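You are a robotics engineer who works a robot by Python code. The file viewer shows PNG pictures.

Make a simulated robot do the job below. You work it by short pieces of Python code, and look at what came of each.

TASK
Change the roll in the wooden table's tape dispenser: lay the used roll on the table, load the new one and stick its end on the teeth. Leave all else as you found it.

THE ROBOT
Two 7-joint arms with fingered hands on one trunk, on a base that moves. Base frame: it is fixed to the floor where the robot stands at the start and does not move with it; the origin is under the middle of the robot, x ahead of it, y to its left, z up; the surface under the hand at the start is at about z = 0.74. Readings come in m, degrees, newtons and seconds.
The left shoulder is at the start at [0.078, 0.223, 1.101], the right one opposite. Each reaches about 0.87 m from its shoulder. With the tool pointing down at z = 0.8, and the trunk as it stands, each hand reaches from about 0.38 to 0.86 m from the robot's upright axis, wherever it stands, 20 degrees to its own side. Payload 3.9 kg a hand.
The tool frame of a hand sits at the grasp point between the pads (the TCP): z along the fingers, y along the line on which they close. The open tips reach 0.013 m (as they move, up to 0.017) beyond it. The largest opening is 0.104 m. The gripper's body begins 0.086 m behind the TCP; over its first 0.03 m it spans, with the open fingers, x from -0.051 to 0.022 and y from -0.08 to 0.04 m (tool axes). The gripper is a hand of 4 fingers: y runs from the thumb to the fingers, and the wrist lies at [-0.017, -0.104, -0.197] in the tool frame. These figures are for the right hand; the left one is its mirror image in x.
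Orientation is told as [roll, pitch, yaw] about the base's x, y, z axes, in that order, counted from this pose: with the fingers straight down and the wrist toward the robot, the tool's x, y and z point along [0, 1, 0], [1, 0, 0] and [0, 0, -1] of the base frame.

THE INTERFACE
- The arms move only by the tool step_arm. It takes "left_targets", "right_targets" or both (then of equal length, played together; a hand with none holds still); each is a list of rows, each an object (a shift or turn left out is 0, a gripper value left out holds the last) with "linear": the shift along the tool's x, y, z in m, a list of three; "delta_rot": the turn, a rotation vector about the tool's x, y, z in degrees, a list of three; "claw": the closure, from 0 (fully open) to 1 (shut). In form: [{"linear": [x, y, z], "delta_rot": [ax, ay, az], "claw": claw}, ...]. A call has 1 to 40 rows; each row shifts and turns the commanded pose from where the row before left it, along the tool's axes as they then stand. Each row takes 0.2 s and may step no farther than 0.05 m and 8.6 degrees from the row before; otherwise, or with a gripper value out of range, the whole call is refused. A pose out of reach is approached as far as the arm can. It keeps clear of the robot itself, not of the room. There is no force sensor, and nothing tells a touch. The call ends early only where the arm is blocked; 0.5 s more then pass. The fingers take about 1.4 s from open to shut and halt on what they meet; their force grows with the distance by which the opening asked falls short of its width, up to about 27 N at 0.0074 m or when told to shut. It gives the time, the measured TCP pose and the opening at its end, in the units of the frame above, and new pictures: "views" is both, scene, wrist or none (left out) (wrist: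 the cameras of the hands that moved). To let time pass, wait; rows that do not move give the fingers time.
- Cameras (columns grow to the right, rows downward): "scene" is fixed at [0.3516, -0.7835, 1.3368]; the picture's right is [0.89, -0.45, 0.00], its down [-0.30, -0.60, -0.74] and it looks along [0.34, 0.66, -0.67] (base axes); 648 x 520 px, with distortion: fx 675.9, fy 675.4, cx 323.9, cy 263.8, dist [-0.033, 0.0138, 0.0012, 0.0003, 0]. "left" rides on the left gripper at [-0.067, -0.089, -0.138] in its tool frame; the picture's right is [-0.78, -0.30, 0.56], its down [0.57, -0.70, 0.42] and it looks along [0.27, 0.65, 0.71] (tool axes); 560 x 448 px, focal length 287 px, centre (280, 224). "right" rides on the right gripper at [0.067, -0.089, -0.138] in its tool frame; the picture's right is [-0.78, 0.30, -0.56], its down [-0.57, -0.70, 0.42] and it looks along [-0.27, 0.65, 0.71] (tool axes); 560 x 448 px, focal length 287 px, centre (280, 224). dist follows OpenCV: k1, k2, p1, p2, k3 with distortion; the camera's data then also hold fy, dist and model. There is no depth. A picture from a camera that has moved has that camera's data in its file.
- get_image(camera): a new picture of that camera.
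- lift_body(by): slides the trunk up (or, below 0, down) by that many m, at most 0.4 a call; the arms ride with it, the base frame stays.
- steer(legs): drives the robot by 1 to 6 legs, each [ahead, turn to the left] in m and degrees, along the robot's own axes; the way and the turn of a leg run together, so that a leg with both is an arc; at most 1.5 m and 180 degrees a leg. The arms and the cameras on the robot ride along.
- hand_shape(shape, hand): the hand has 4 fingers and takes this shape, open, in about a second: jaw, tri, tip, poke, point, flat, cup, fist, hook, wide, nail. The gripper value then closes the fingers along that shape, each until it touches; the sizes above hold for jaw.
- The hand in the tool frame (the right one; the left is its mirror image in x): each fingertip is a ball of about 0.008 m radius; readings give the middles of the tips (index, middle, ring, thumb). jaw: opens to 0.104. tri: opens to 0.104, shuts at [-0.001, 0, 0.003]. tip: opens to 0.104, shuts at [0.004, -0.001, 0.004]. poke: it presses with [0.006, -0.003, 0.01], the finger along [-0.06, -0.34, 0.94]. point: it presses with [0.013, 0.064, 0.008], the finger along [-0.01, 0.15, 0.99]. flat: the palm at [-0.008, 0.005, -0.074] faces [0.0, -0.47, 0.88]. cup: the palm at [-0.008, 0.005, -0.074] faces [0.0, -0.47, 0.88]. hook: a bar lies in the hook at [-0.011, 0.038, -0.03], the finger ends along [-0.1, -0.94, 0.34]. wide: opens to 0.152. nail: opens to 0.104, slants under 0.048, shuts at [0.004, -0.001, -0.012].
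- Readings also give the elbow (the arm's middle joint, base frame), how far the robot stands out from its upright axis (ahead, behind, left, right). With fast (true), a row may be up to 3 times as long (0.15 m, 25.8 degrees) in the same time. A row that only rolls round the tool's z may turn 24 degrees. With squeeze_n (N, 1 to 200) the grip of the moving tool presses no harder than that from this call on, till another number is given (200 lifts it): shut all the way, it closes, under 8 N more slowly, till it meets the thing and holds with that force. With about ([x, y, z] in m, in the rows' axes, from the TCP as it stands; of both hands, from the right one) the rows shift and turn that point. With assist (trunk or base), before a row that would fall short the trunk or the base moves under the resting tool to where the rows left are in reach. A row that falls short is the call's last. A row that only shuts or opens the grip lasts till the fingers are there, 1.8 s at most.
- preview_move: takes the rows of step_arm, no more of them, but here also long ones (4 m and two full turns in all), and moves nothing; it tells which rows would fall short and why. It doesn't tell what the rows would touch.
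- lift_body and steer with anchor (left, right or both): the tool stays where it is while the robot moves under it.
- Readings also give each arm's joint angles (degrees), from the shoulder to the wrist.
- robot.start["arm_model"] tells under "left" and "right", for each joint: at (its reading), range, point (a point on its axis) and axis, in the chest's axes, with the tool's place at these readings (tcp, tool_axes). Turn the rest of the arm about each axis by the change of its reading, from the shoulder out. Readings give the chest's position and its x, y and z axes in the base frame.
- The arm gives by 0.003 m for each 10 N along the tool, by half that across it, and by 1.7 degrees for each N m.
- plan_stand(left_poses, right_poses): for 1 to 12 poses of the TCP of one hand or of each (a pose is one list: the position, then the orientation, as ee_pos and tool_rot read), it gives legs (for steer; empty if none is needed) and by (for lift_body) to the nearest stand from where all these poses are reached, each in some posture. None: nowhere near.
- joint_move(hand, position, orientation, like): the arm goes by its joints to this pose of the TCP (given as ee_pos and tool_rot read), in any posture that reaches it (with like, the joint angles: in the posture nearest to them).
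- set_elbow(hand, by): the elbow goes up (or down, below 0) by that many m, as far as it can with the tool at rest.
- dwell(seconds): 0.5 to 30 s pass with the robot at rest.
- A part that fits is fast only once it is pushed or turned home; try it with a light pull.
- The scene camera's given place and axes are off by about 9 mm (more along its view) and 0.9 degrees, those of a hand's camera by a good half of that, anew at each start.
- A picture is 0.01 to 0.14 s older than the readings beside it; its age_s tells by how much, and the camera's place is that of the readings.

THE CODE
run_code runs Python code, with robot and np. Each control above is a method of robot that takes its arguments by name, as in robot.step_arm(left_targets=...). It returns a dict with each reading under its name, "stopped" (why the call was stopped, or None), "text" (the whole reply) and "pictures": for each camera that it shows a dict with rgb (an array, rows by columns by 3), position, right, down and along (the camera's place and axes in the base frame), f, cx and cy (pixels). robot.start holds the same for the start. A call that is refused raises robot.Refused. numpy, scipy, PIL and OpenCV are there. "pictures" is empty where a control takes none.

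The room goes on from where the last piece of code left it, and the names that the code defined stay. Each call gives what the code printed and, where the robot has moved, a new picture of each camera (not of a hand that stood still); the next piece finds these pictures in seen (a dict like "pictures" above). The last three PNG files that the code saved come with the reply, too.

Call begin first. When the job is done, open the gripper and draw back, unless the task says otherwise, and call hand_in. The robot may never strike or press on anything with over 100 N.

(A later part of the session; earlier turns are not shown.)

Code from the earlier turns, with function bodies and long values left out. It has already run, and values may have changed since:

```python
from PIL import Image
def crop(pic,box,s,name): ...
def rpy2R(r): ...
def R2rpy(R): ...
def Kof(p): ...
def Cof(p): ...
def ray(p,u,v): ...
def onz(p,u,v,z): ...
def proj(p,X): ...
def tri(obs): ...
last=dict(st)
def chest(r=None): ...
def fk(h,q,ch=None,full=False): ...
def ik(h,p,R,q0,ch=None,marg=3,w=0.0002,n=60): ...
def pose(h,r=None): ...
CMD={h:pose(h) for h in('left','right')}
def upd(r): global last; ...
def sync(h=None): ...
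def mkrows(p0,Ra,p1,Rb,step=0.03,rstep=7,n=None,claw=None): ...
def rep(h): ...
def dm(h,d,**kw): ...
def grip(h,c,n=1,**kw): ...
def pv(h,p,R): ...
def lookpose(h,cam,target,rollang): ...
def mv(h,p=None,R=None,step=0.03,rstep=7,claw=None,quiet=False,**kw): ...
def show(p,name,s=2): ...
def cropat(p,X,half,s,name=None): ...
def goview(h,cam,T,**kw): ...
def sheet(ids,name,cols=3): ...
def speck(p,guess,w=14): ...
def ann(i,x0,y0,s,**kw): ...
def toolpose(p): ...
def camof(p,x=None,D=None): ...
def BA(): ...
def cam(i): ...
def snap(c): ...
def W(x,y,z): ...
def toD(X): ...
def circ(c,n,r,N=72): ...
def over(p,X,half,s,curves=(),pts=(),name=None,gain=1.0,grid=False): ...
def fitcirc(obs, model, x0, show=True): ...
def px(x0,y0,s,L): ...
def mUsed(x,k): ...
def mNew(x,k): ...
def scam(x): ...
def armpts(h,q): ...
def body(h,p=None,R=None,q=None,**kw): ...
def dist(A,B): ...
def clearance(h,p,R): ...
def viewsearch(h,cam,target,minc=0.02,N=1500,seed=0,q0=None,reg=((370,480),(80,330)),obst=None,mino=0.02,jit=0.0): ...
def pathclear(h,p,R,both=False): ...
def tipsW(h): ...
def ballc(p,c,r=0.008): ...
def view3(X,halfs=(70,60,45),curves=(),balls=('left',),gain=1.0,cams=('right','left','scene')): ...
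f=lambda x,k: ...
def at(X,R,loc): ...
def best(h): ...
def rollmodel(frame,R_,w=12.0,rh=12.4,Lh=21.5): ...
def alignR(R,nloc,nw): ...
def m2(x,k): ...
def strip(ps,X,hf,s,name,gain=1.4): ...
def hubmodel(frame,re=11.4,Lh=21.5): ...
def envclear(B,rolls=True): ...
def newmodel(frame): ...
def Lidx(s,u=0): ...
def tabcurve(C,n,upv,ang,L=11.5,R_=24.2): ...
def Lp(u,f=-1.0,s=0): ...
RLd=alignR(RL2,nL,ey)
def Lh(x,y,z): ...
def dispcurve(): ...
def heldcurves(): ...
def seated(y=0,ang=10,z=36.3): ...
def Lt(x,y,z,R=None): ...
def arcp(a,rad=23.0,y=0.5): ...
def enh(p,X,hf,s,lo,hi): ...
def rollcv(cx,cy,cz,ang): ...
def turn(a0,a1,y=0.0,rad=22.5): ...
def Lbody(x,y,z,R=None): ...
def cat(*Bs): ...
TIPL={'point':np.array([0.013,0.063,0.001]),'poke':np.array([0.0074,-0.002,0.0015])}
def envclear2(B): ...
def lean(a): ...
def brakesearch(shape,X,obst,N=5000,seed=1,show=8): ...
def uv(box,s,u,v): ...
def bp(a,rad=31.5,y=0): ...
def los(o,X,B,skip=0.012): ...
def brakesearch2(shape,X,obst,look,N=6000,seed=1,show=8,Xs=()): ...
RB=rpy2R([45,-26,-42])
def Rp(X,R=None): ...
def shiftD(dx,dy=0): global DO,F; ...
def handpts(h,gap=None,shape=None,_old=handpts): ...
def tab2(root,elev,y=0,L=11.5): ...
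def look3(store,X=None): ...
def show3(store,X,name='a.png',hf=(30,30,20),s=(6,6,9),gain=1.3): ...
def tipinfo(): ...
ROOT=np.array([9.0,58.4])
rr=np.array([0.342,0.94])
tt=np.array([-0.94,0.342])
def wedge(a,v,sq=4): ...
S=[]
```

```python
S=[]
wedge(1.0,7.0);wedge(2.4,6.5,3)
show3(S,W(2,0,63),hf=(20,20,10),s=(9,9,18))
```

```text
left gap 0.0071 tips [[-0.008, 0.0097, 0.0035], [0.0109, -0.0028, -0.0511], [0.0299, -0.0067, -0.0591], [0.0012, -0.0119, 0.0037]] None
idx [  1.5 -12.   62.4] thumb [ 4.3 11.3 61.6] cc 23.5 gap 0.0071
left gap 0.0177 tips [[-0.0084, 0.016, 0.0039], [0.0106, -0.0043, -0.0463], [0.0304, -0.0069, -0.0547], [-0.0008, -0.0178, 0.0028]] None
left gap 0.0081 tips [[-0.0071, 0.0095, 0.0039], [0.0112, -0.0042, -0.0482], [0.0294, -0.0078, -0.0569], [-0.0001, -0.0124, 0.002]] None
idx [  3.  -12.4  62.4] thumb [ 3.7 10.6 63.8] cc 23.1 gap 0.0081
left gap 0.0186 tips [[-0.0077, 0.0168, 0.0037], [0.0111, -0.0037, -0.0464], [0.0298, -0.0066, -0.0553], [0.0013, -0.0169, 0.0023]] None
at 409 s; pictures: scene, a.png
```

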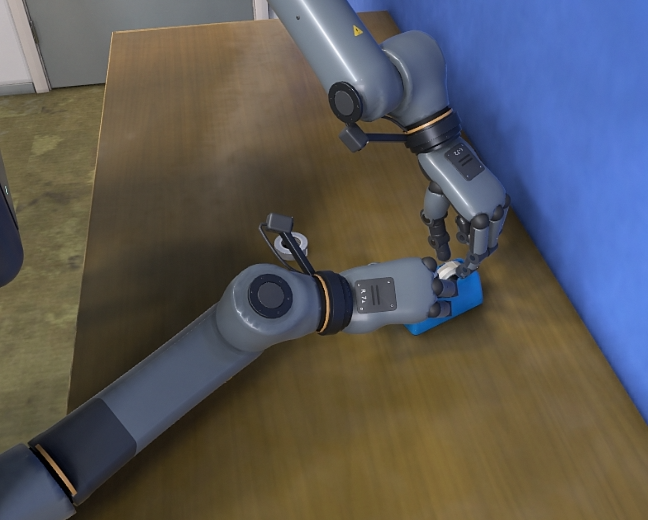

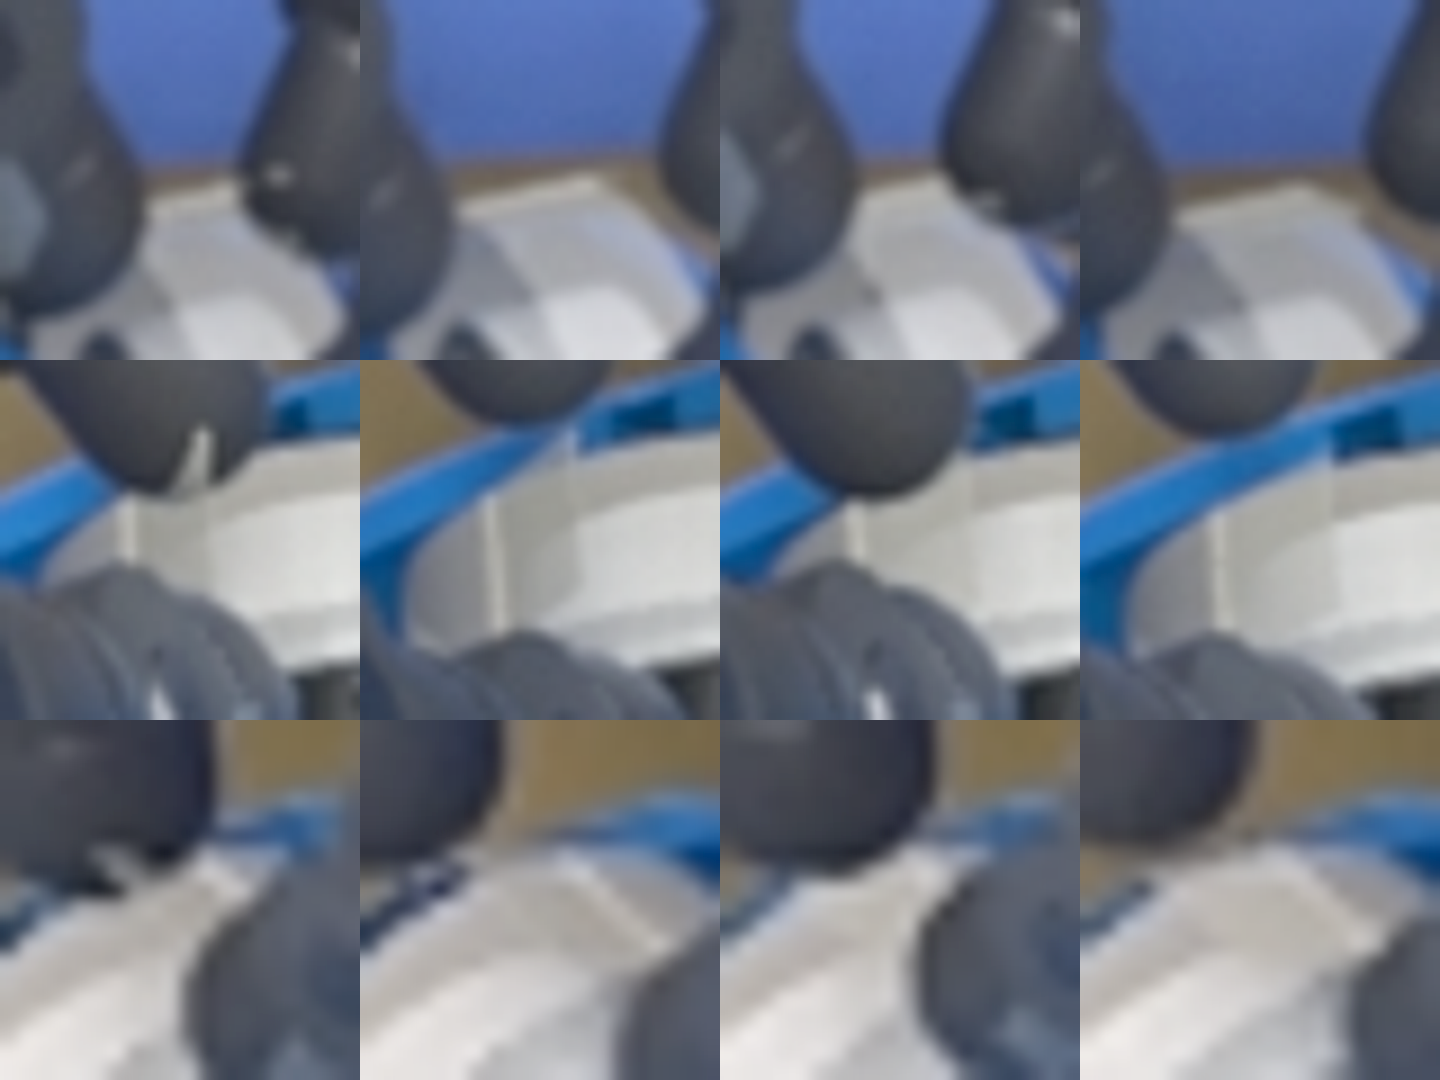

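```python
S=[]
wedge(-1.5,7.5);wedge(-0.3,7.5)
c=ROOT+1.0*rr+9.3*tt
mv('left',Lt(c[0],0.3,c[1]),RLd,step=0.003,quiet=True)
S=[];look3(S)
grip('left',1.0,n=1,squeeze_n=4);tipinfo();look3(S)
d=np.array([-0.5,0.866])
for k in(1.5,3.0):
    c2=c+d*k;mv('left',Lt(c2[0],0.3,c2[1]),RLd,step=0.003,quiet=True);tipinfo();look3(S)
show3(S,W(0,0,63),hf=(20,20,10),s=(9,9,18))
```

```text
left gap 0.0083 tips [[-0.0075, 0.0101, 0.004], [0.0108, -0.0035, -0.0504], [0.0303, -0.0072, -0.0589], [-0.0001, -0.013, 0.0036]] None
idx [  1.2 -12.   59. ] thumb [ 1.9 12.3 58.8] cc 24.3 gap 0.0083
left gap 0.0169 tips [[-0.0078, 0.0162, 0.0039], [0.01, -0.0049, -0.0458], [0.0302, -0.0075, -0.0532], [0.0021, -0.0189, 0.0032]] None
left gap 0.0061 tips [[-0.0083, 0.0097, 0.0057], [0.0114, -0.0029, -0.0495], [0.03, -0.0074, -0.0585], [0.0003, -0.013, 0.0031]] None
idx [ -0.9 -11.8  58.1] thumb [ 1.1 12.4 60.1] cc 24.4 gap 0.0061
left gap 0.0187 tips [[-0.0077, 0.0162, 0.0048], [0.0108, -0.0038, -0.0471], [0.03, -0.007, -0.0546], [0.0008, -0.0171, 0.0027]] None
left gap 0.0044 tips [[-0.0066, 0.0083, 0.0047], [0.0109, -0.0029, -0.0501], [0.0305, -0.0067, -0.0588], [0.0002, -0.0125, 0.003]] None
idx [-0.4 -9.2 63. ] thumb [ 0.4 12.7 64.2] cc 21.9 gap 0.0044
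idx [-2.2 -9.5 65.3] thumb [-0.4 10.5 66.2] cc 20.1 gap 0.0063
idx [-4.4 -7.  66.5] thumb [-0.3  8.4 67.7] cc 16.0 gap 0.0058
at 419 s; pictures: scene, left, a.png
```

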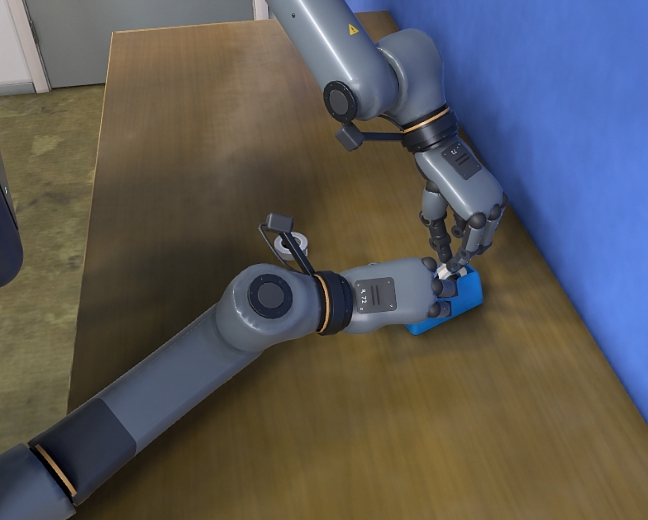

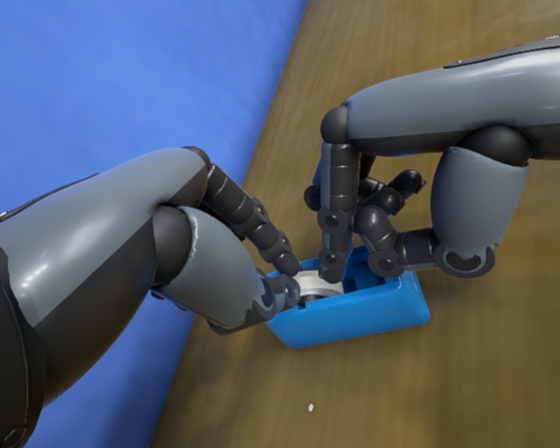

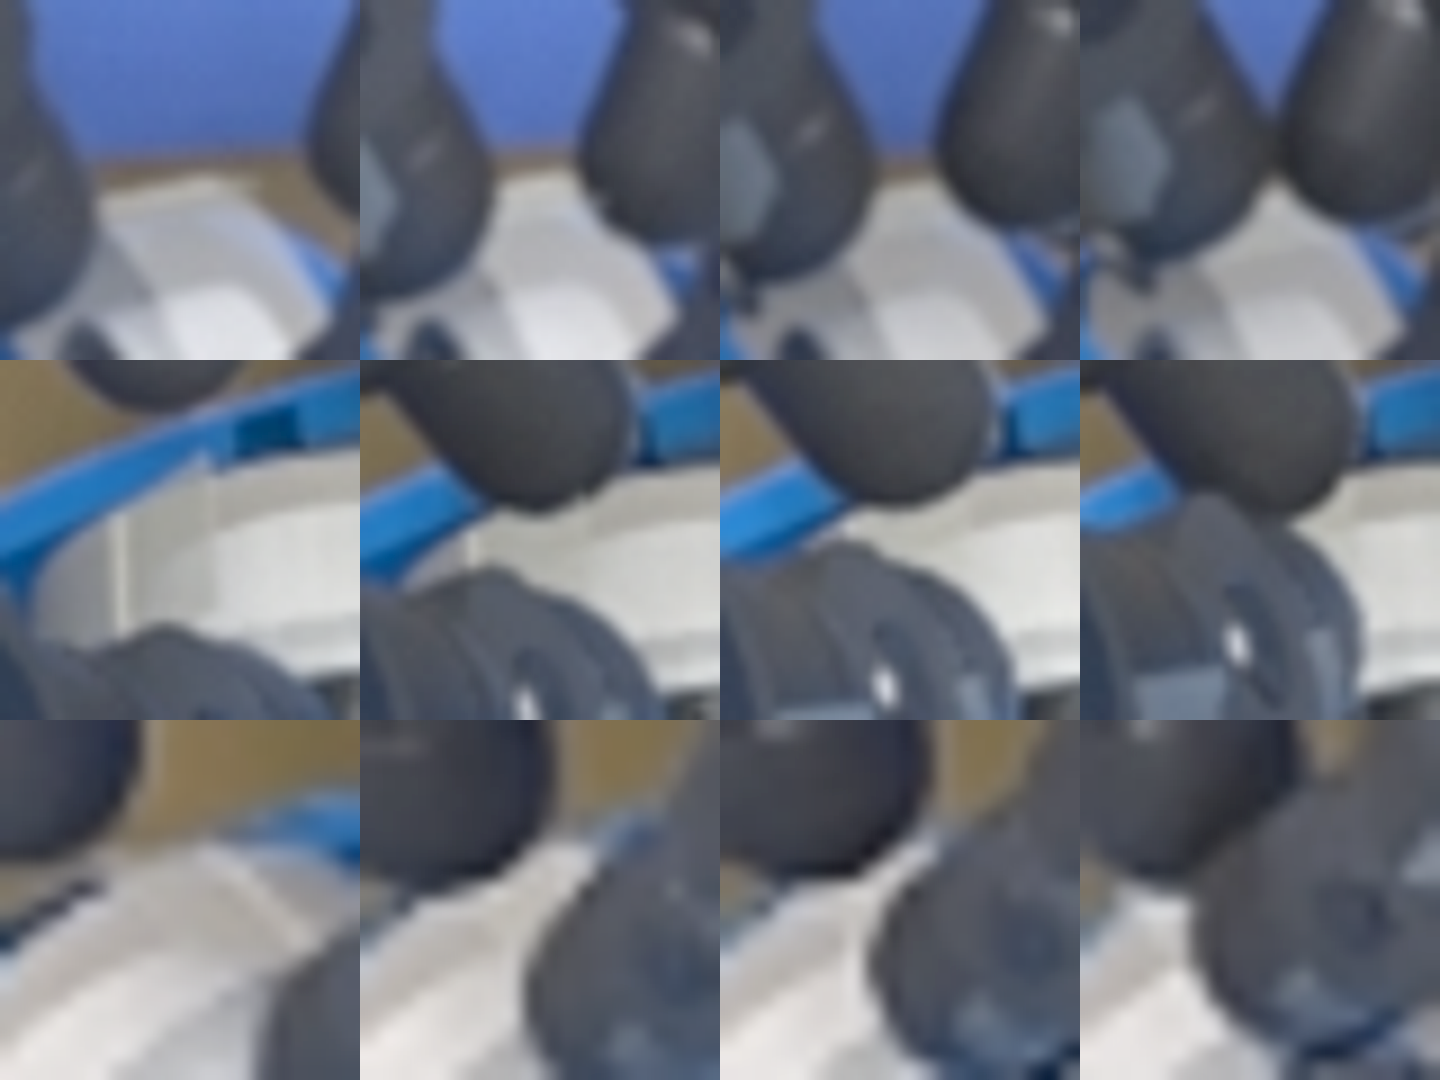

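```python
grip('left',0.83,n=1)
c=ROOT-2.5*rr+7.8*tt
mv('left',Lt(c[0],0.3,c[1]),RLd,step=0.003,quiet=True)
S=[];look3(S)
grip('left',1.0,n=1,squeeze_n=3);tipinfo();look3(S)
d=np.array([0.1,1.0])
for k in(1.5,3.0):
    c2=c+d*k;mv('left',Lt(c2[0],0.3,c2[1]),RLd,step=0.003,quiet=True);tipinfo();look3(S)
show3(S,W(0,0,63),hf=(20,20,10),s=(9,9,18))
```

```text
left gap 0.0191 tips [[-0.0084, 0.0158, 0.0033], [0.0112, -0.0035, -0.0469], [0.0302, -0.0065, -0.0536], [0.0, -0.0183, 0.003]] None
left gap 0.0067 tips [[-0.0078, 0.0097, 0.004], [0.0107, -0.0036, -0.0488], [0.0298, -0.0073, -0.0578], [-0.0002, -0.0135, 0.0027]] None
idx [ -1.4 -12.1  58.6] thumb [-0.6 12.4 59.3] cc 24.4 gap 0.0067
idx [-0.4 -9.6 59.5] thumb [ 2.3 14.8 59.6] cc 24.6 gap 0.0062
idx [ -1.5 -11.   61. ] thumb [ 1.2 13.4 61.1] cc 24.6 gap 0.0062
at 424 s; pictures: scene, left, a.png
```

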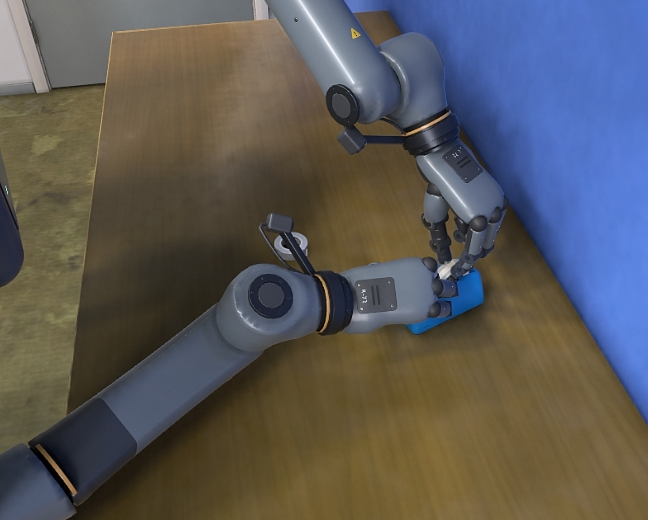

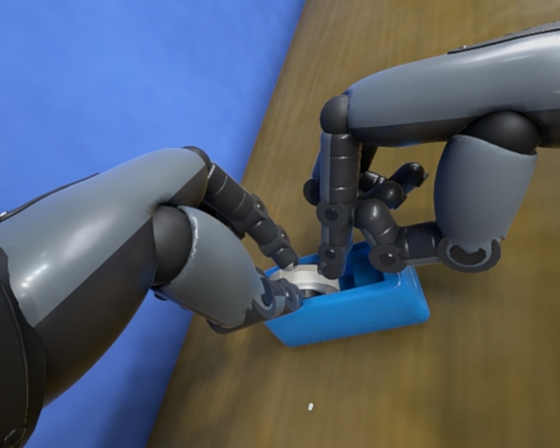

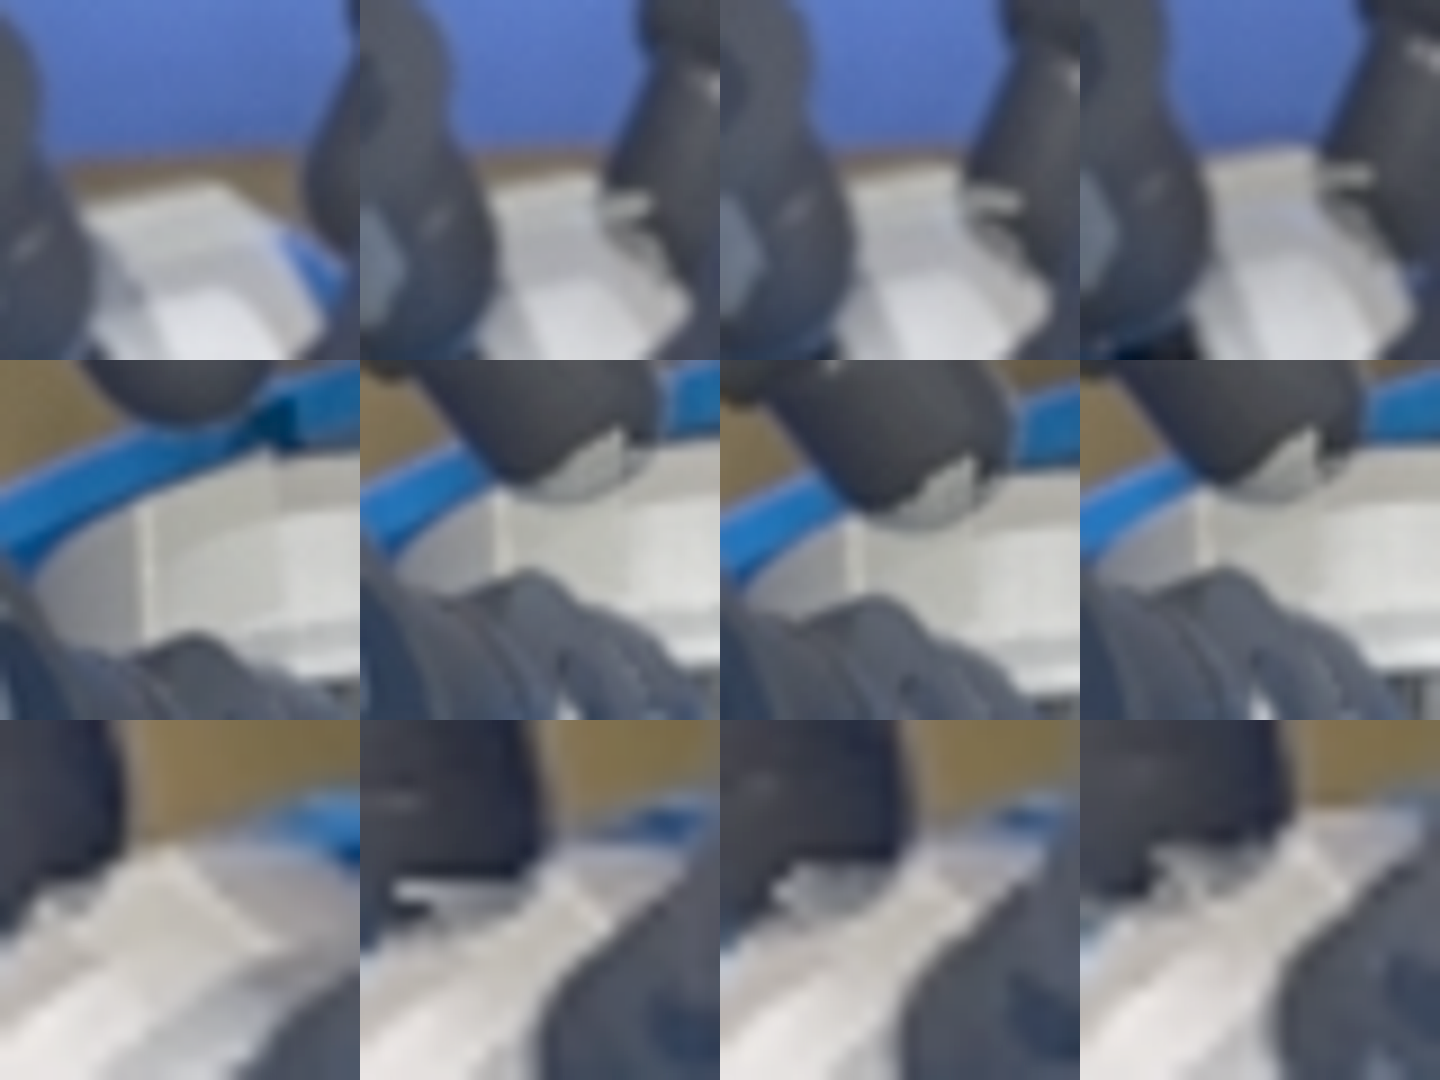

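```python
mv('left',Lt(c[0],0.3,c[1]-0.3),RLd,step=0.003,quiet=True)
grip('left',0.86,n=1);grip('left',0.82,n=1)
S=[];look3(S)
mv('left',Lt(4,0,75),RLd,step=0.006,quiet=True)
mv('left',Lt(15,5,100),RLd,step=0.012,quiet=True)
look3(S)
upd(robot.hand_shape(shape='nail',hand='left'));print(last['left_fingertips'])
for cl in (0.7,0.8,0.87,0.93):
    grip('left',cl,n=1);upd(robot.dwell(seconds=0.5));print(last['left_fingertips'],last['left_finger_gap']);look3(S)
strip([[r[0] for r in S[2:4]],[r[0] for r in S[4:6]]],W(15,3,105),(45,45),(7,7),'b.png',gain=1.6)
over(S[1][1],W(0,0,50),50,9,[dispcurve(),tab2((7,59),20)],name='a.png',gain=1.3)
over(S[1][2],W(0,0,50),30,15,[dispcurve(),tab2((7,59),20)],name='c.png',gain=1.3)
```

```text
left gap 0.0129 tips [[-0.0077, 0.0141, 0.0044], [0.0112, -0.0043, -0.0463], [0.0297, -0.0066, -0.0553], [-0.0011, -0.0167, 0.0027]] None
left gap 0.016 tips [[-0.0079, 0.0163, 0.0043], [0.0112, -0.0043, -0.0463], [0.0298, -0.0066, -0.054], [-0.0001, -0.0182, 0.0034]] None
[[-0.0124, 0.0562, 0.0048], [0.0112, -0.0043, -0.0463], [0.0298, -0.0066, -0.054], [-0.0011, -0.0598, 0.0013]]
left gap 0.0311 tips [[-0.0091, 0.0213, -0.0105], [0.0112, -0.0043, -0.0463], [0.0298, -0.0066, -0.054], [0.0, -0.0249, -0.0131]] None
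[[-0.0103, 0.0228, -0.0119], [0.0112, -0.0043, -0.0463], [0.0298, -0.0066, -0.054], [0.0, -0.0249, -0.0131]] 0.0317
left gap 0.0215 tips [[-0.0089, 0.016, -0.0116], [0.011, -0.0042, -0.0475], [0.0301, -0.007, -0.055], [-0.0006, -0.0198, -0.0139]] None
[[-0.0095, 0.0171, -0.0117], [0.0113, -0.0045, -0.0465], [0.0301, -0.007, -0.0548], [-0.0013, -0.0189, -0.0133]] 0.0213
left gap 0.0148 tips [[-0.0075, 0.0138, -0.012], [0.011, -0.0029, -0.0469], [0.0296, -0.0074, -0.0551], [-0.0006, -0.0159, -0.012]] None
[[-0.008, 0.0148, -0.0124], [0.0114, -0.0034, -0.0456], [0.0301, -0.0066, -0.0545], [-0.001, -0.0155, -0.0133]] 0.0143
left gap 0.007 tips [[-0.0076, 0.0115, -0.0111], [0.0114, -0.0034, -0.0456], [0.0301, -0.0066, -0.0545], [-0.0016, -0.0139, -0.0133]] None
[[-0.0076, 0.0115, -0.0111], [0.0116, -0.0039, -0.0462], [0.0301, -0.0066, -0.0545], [-0.0016, -0.0127, -0.0138]] 0.0069
a.png id 387 box (291, 236, 391, 336) scale 9
c.png id 388 box (419, 242, 479, 302) scale 15
at 438 s; pictures: scene, left, b.png, a.png, c.png
```

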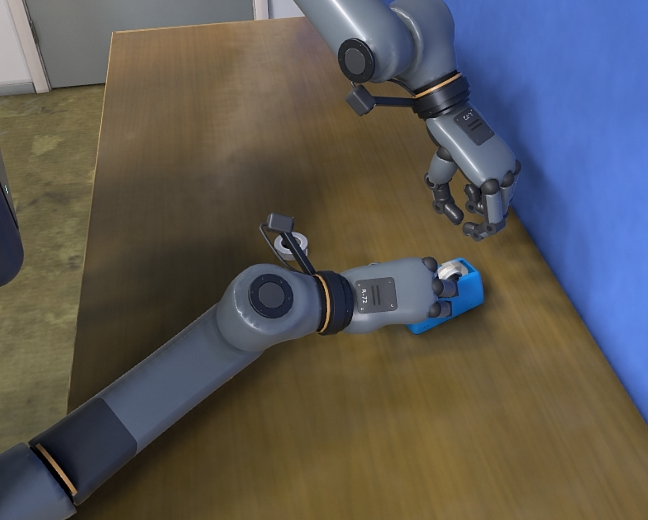

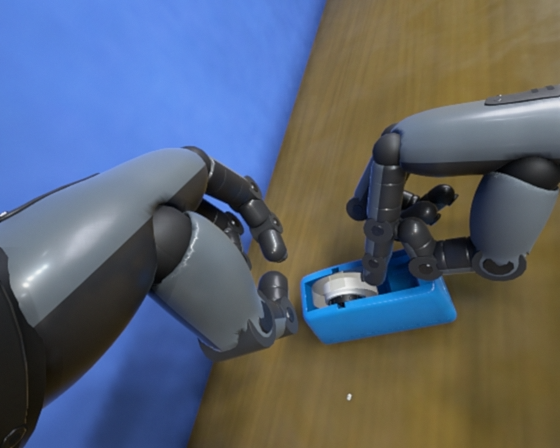

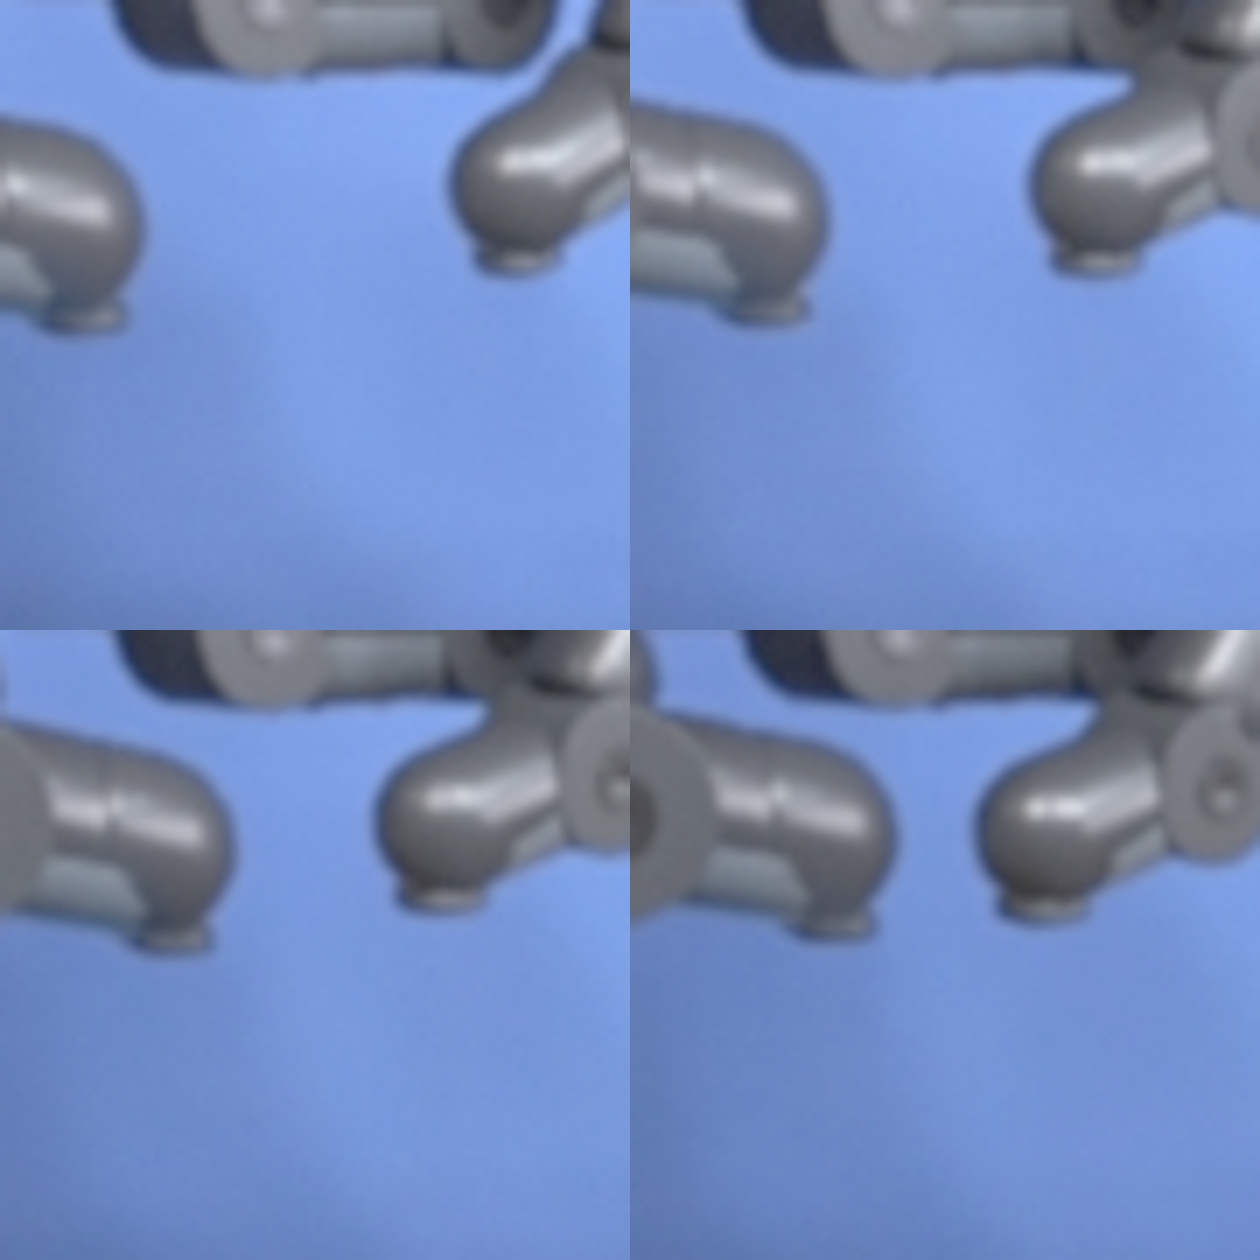

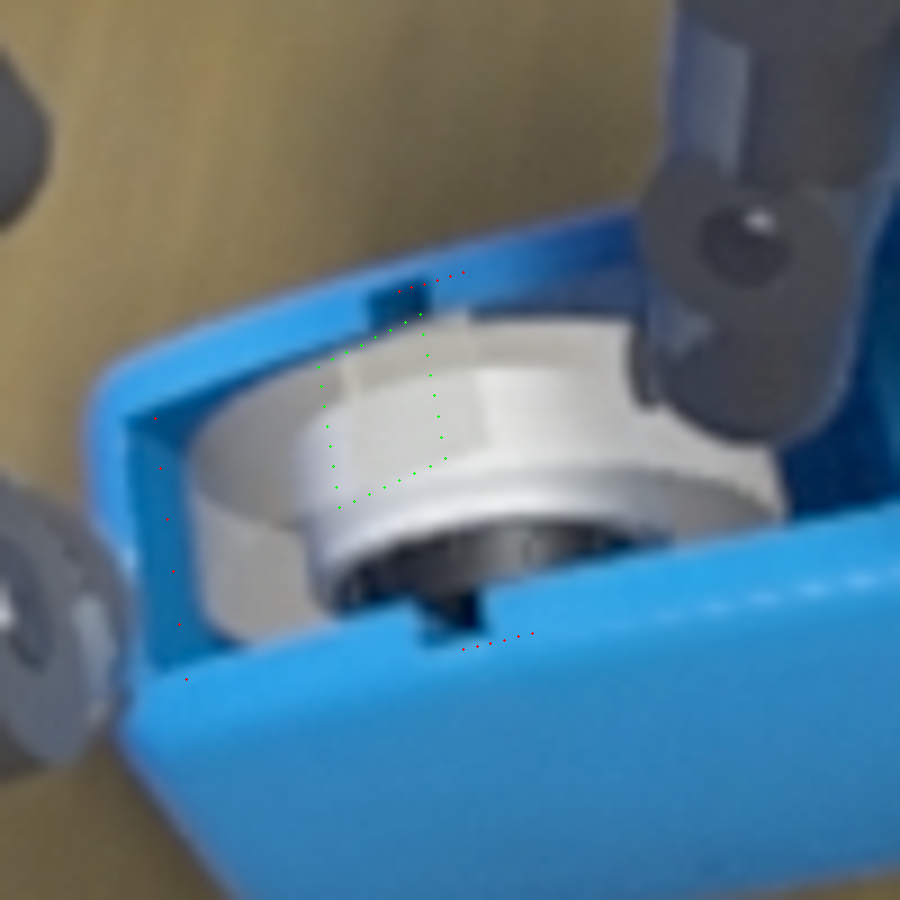

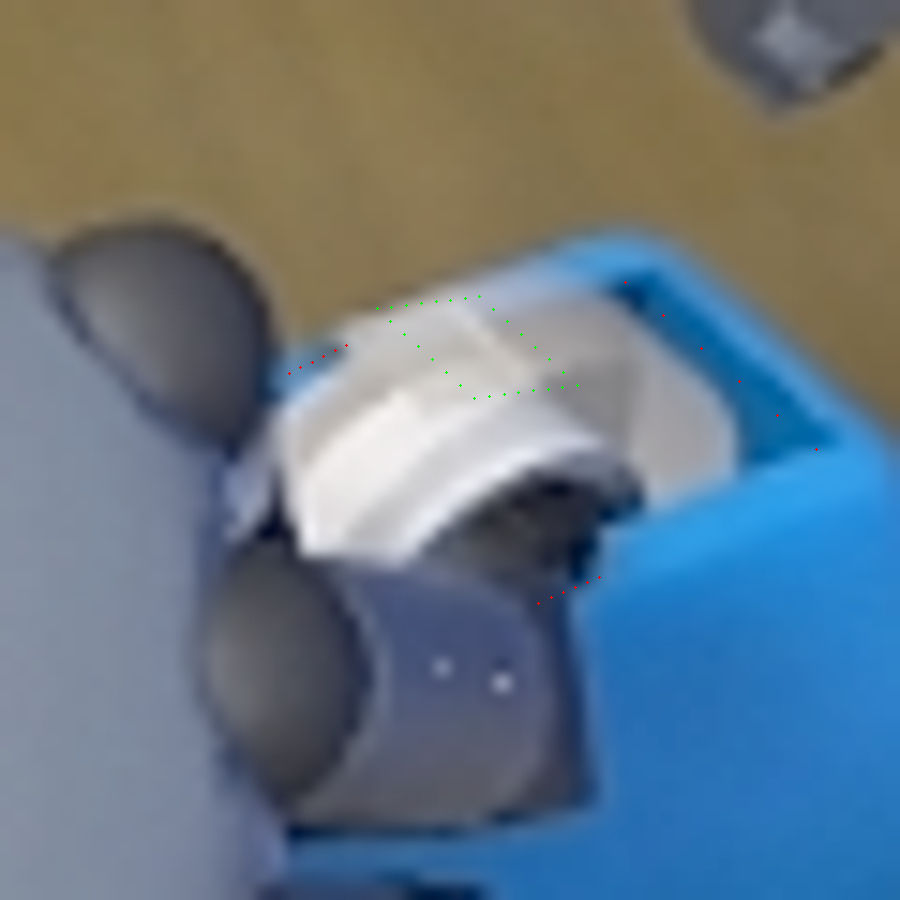

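```python
pr,pl,pS=S[1]
over(pr,W(0,0,55),25,18,[tab2((3.5,59.8),12,1)],name='a.png',gain=1.2)
over(pl,W(0,0,58),25,18,[tab2((3.5,59.8),12,1)],name='b.png',gain=0.8)
over(pS,W(0,0,58),15,30,[tab2((3.5,59.8),12,1)],name='c.png',gain=0.8)
```

```text
a.png id 386 box (234, 230, 284, 280) scale 18
b.png id 387 box (312, 257, 362, 307) scale 18
c.png id 388 box (434, 252, 464, 282) scale 30
at 438 s; pictures: a.png, b.png, c.png
```

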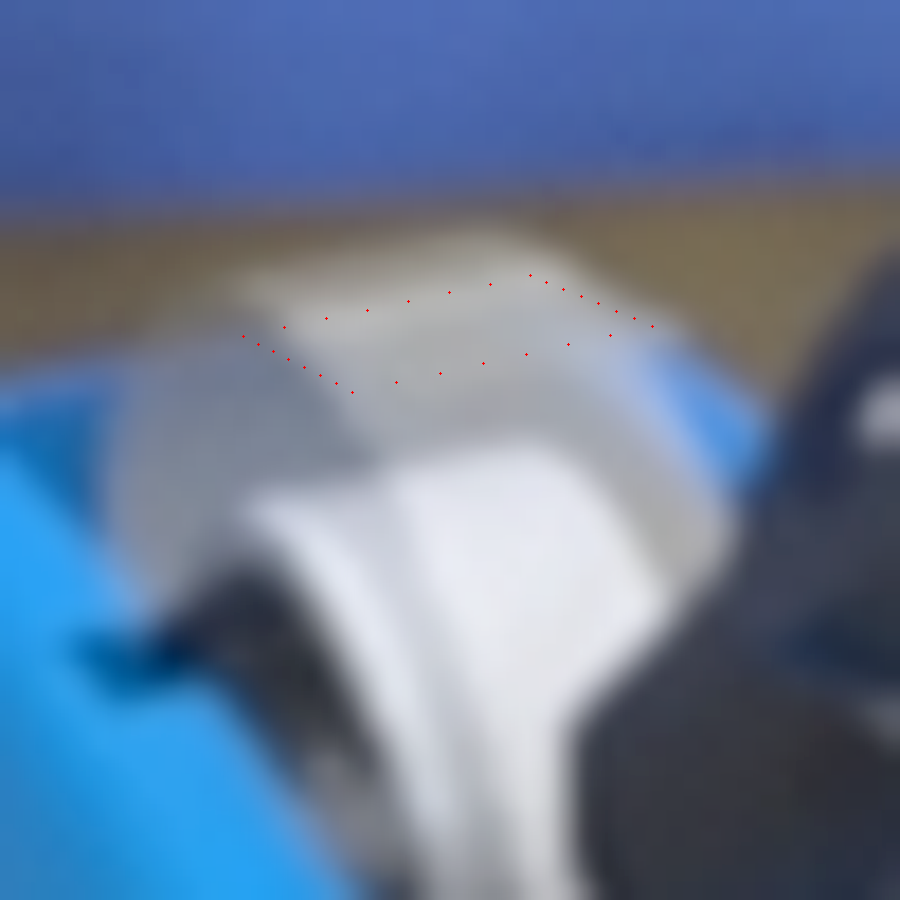

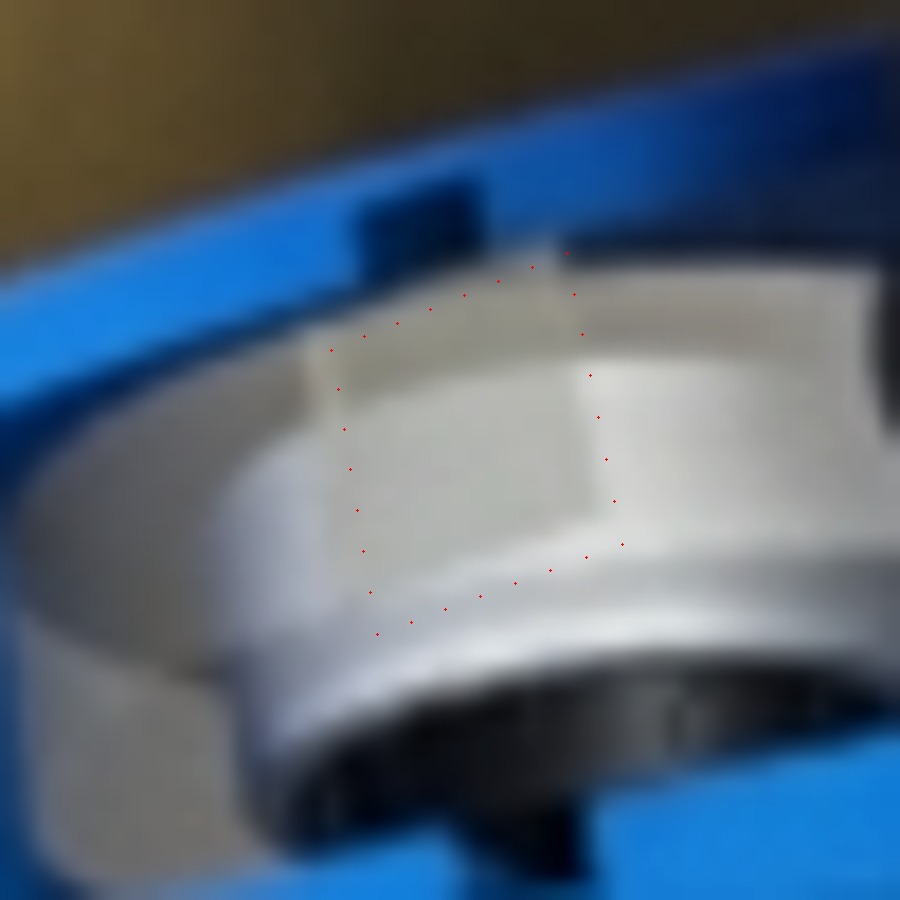

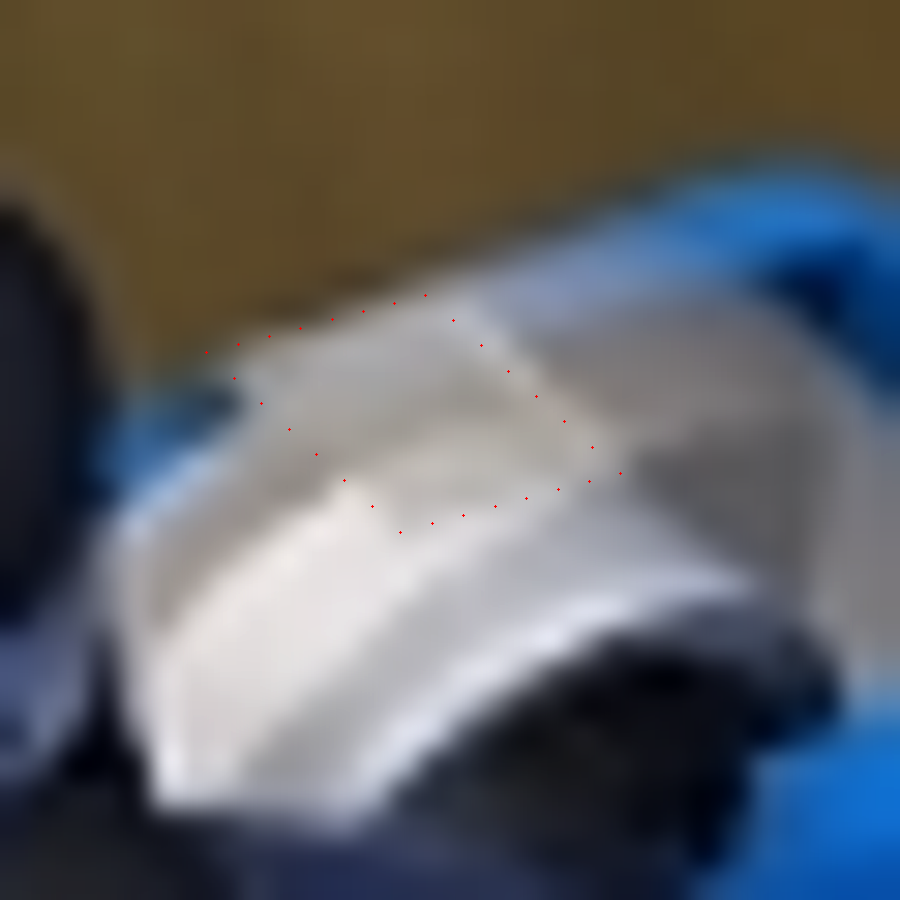

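```python
shiftD(1.8);RC=np.array([0.7,36.3])
print(toD(CMD['right'][0]+RB@TIPL['poke']),toD(tipsW('right')[0]))
S=[];look3(S)
for a,r in((52,33.1),(47,32.5),(42,32.0)):
    mv('right',Rp(bp(a,r,0)),RB,step=0.003,quiet=True);look3(S)
    t=toD(tipsW('right')[0]);print(a,r,t.round(1),round(np.hypot(t[0]-RC[0],t[2]-RC[1]),1),last['right_fingertips'][0])
show3(S,W(0,0,58),hf=(24,24,12),s=(7,7,14))
```

```text
[-27.7  -0.5  54.4] [-28.8   0.7  53.7]
52 33.1 [-28.    0.3  53.9] 33.7 [0.0066, -0.0004, 0.0034]
47 32.5 [-25.7   1.1  57. ] 33.5 [0.0066, -0.0004, 0.0034]
42 32.0 [-22.7   1.2  58.6] 32.3 [0.0066, -0.0004, 0.0034]
at 440 s; pictures: scene, right, a.png
```

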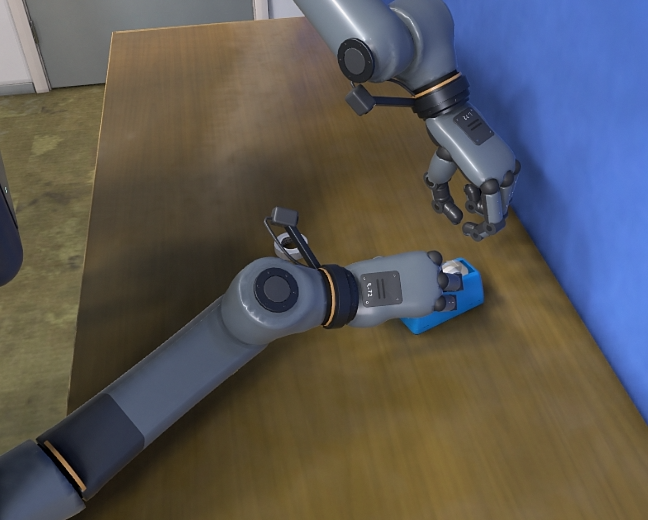

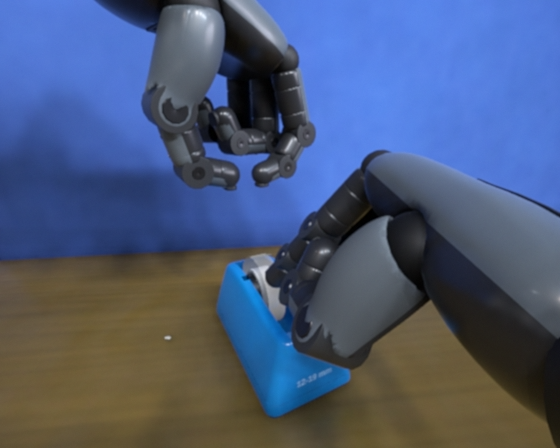

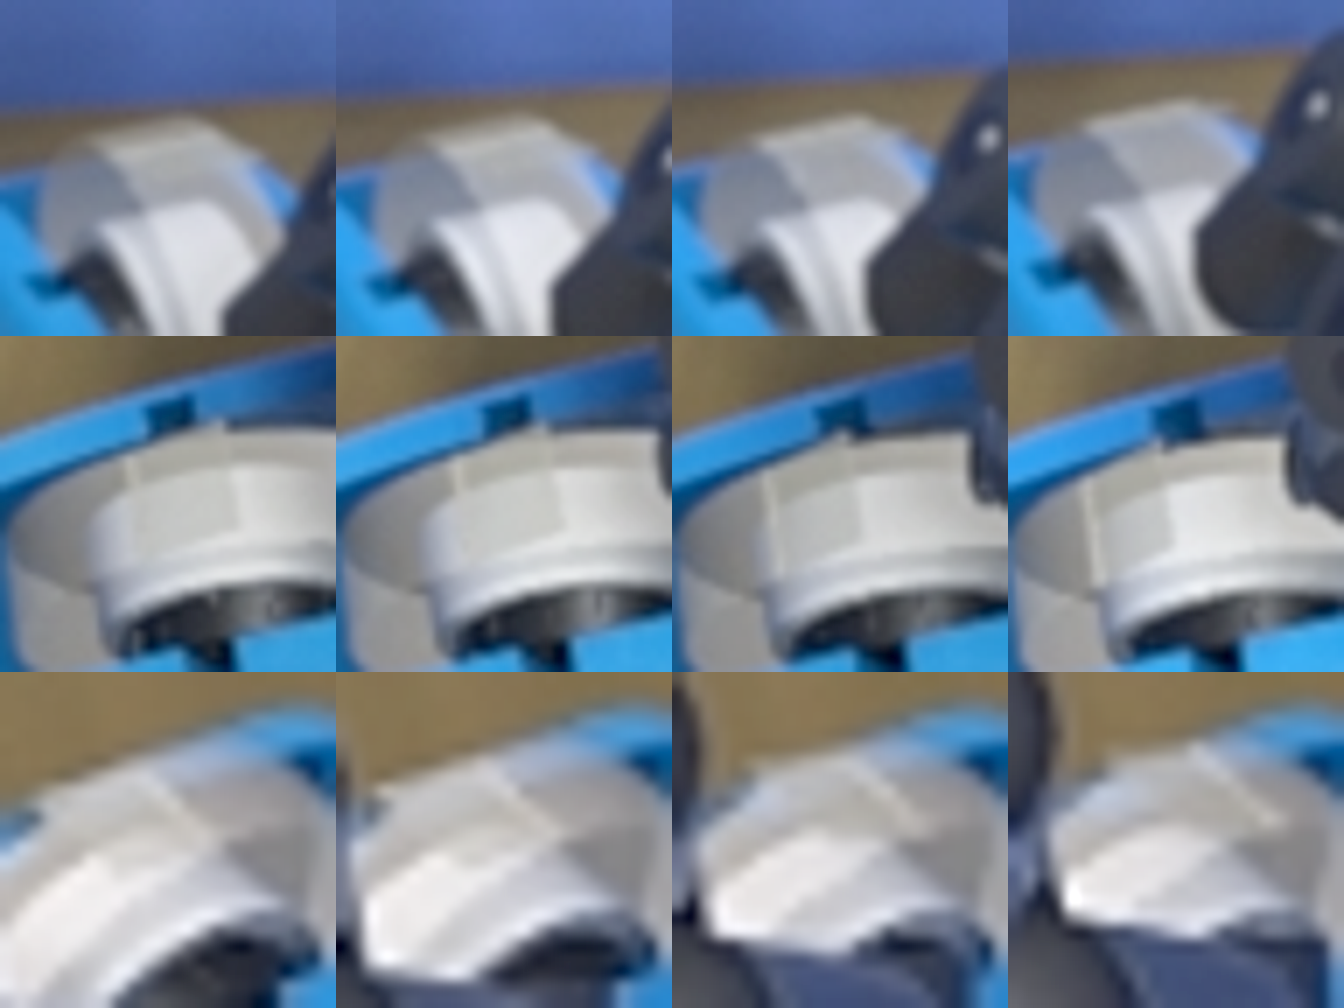

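```python
upd(robot.hand_shape(shape='tip',hand='left'));grip('left',0.82,n=2,squeeze_n=200)
ROOT=np.array([9.0,59.0])
def wedge(a,v,sq=6,y=1.0):
    c=ROOT+a*rr+v*tt
    mv('left',Lt(c[0],y,c[1]+3.5),RLd,step=0.004,quiet=True)
    mv('left',Lt(c[0],y,c[1]),RLd,step=0.002,quiet=True)
    grip('left',1.0,n=1,squeeze_n=sq);tipinfo();look3(S)
    grip('left',0.86,n=1);grip('left',0.82,n=1);look3(S)
mv('left',Lt(4,1,78),RLd,step=0.012,quiet=True)
S=[]
wedge(-1.7,9.5);wedge(0.0,9.5)
show3(S,W(2,1,63),hf=(20,20,10),s=(9,9,18))
```

```text
left gap 0.0208 tips [[-0.0076, 0.0162, 0.004], [0.0108, -0.0031, -0.0457], [0.0301, -0.0066, -0.0545], [-0.0008, -0.0179, 0.003]] None
left gap 0.0109 tips [[-0.0077, 0.0096, 0.003], [0.0107, -0.0029, -0.0512], [0.0294, -0.0073, -0.0585], [0.0003, -0.0119, 0.0022]] None
idx [ -2.1 -10.4  61.2] thumb [-0.4 12.5 61.4] cc 23.0 gap 0.0109
left gap 0.0124 tips [[-0.0077, 0.0118, 0.0038], [0.0116, -0.0028, -0.0519], [0.0294, -0.0071, -0.0606], [0.001, -0.0146, 0.0021]] None
left gap 0.0204 tips [[-0.0082, 0.0157, 0.0038], [0.0113, -0.0026, -0.0468], [0.0299, -0.0073, -0.0555], [0.0004, -0.0182, 0.0009]] None
left gap 0.0072 tips [[-0.0085, 0.0091, 0.0037], [0.011, -0.0026, -0.0472], [0.0305, -0.0067, -0.0559], [-0.0002, -0.0122, 0.0011]] None
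idx [-1.8 -9.8 62.6] thumb [ 0.2 13.1 64.6] cc 23.0 gap 0.0072
left gap 0.0114 tips [[-0.0083, 0.0145, 0.0042], [0.0109, -0.0026, -0.047], [0.0299, -0.0064, -0.0547], [0.0009, -0.015, 0.0029]] None
left gap 0.0163 tips [[-0.008, 0.0159, 0.0041], [0.0105, -0.0031, -0.0458], [0.0301, -0.0066, -0.0541], [-0.0006, -0.018, 0.0031]] None
at 454 s; pictures: scene, left, a.png
```

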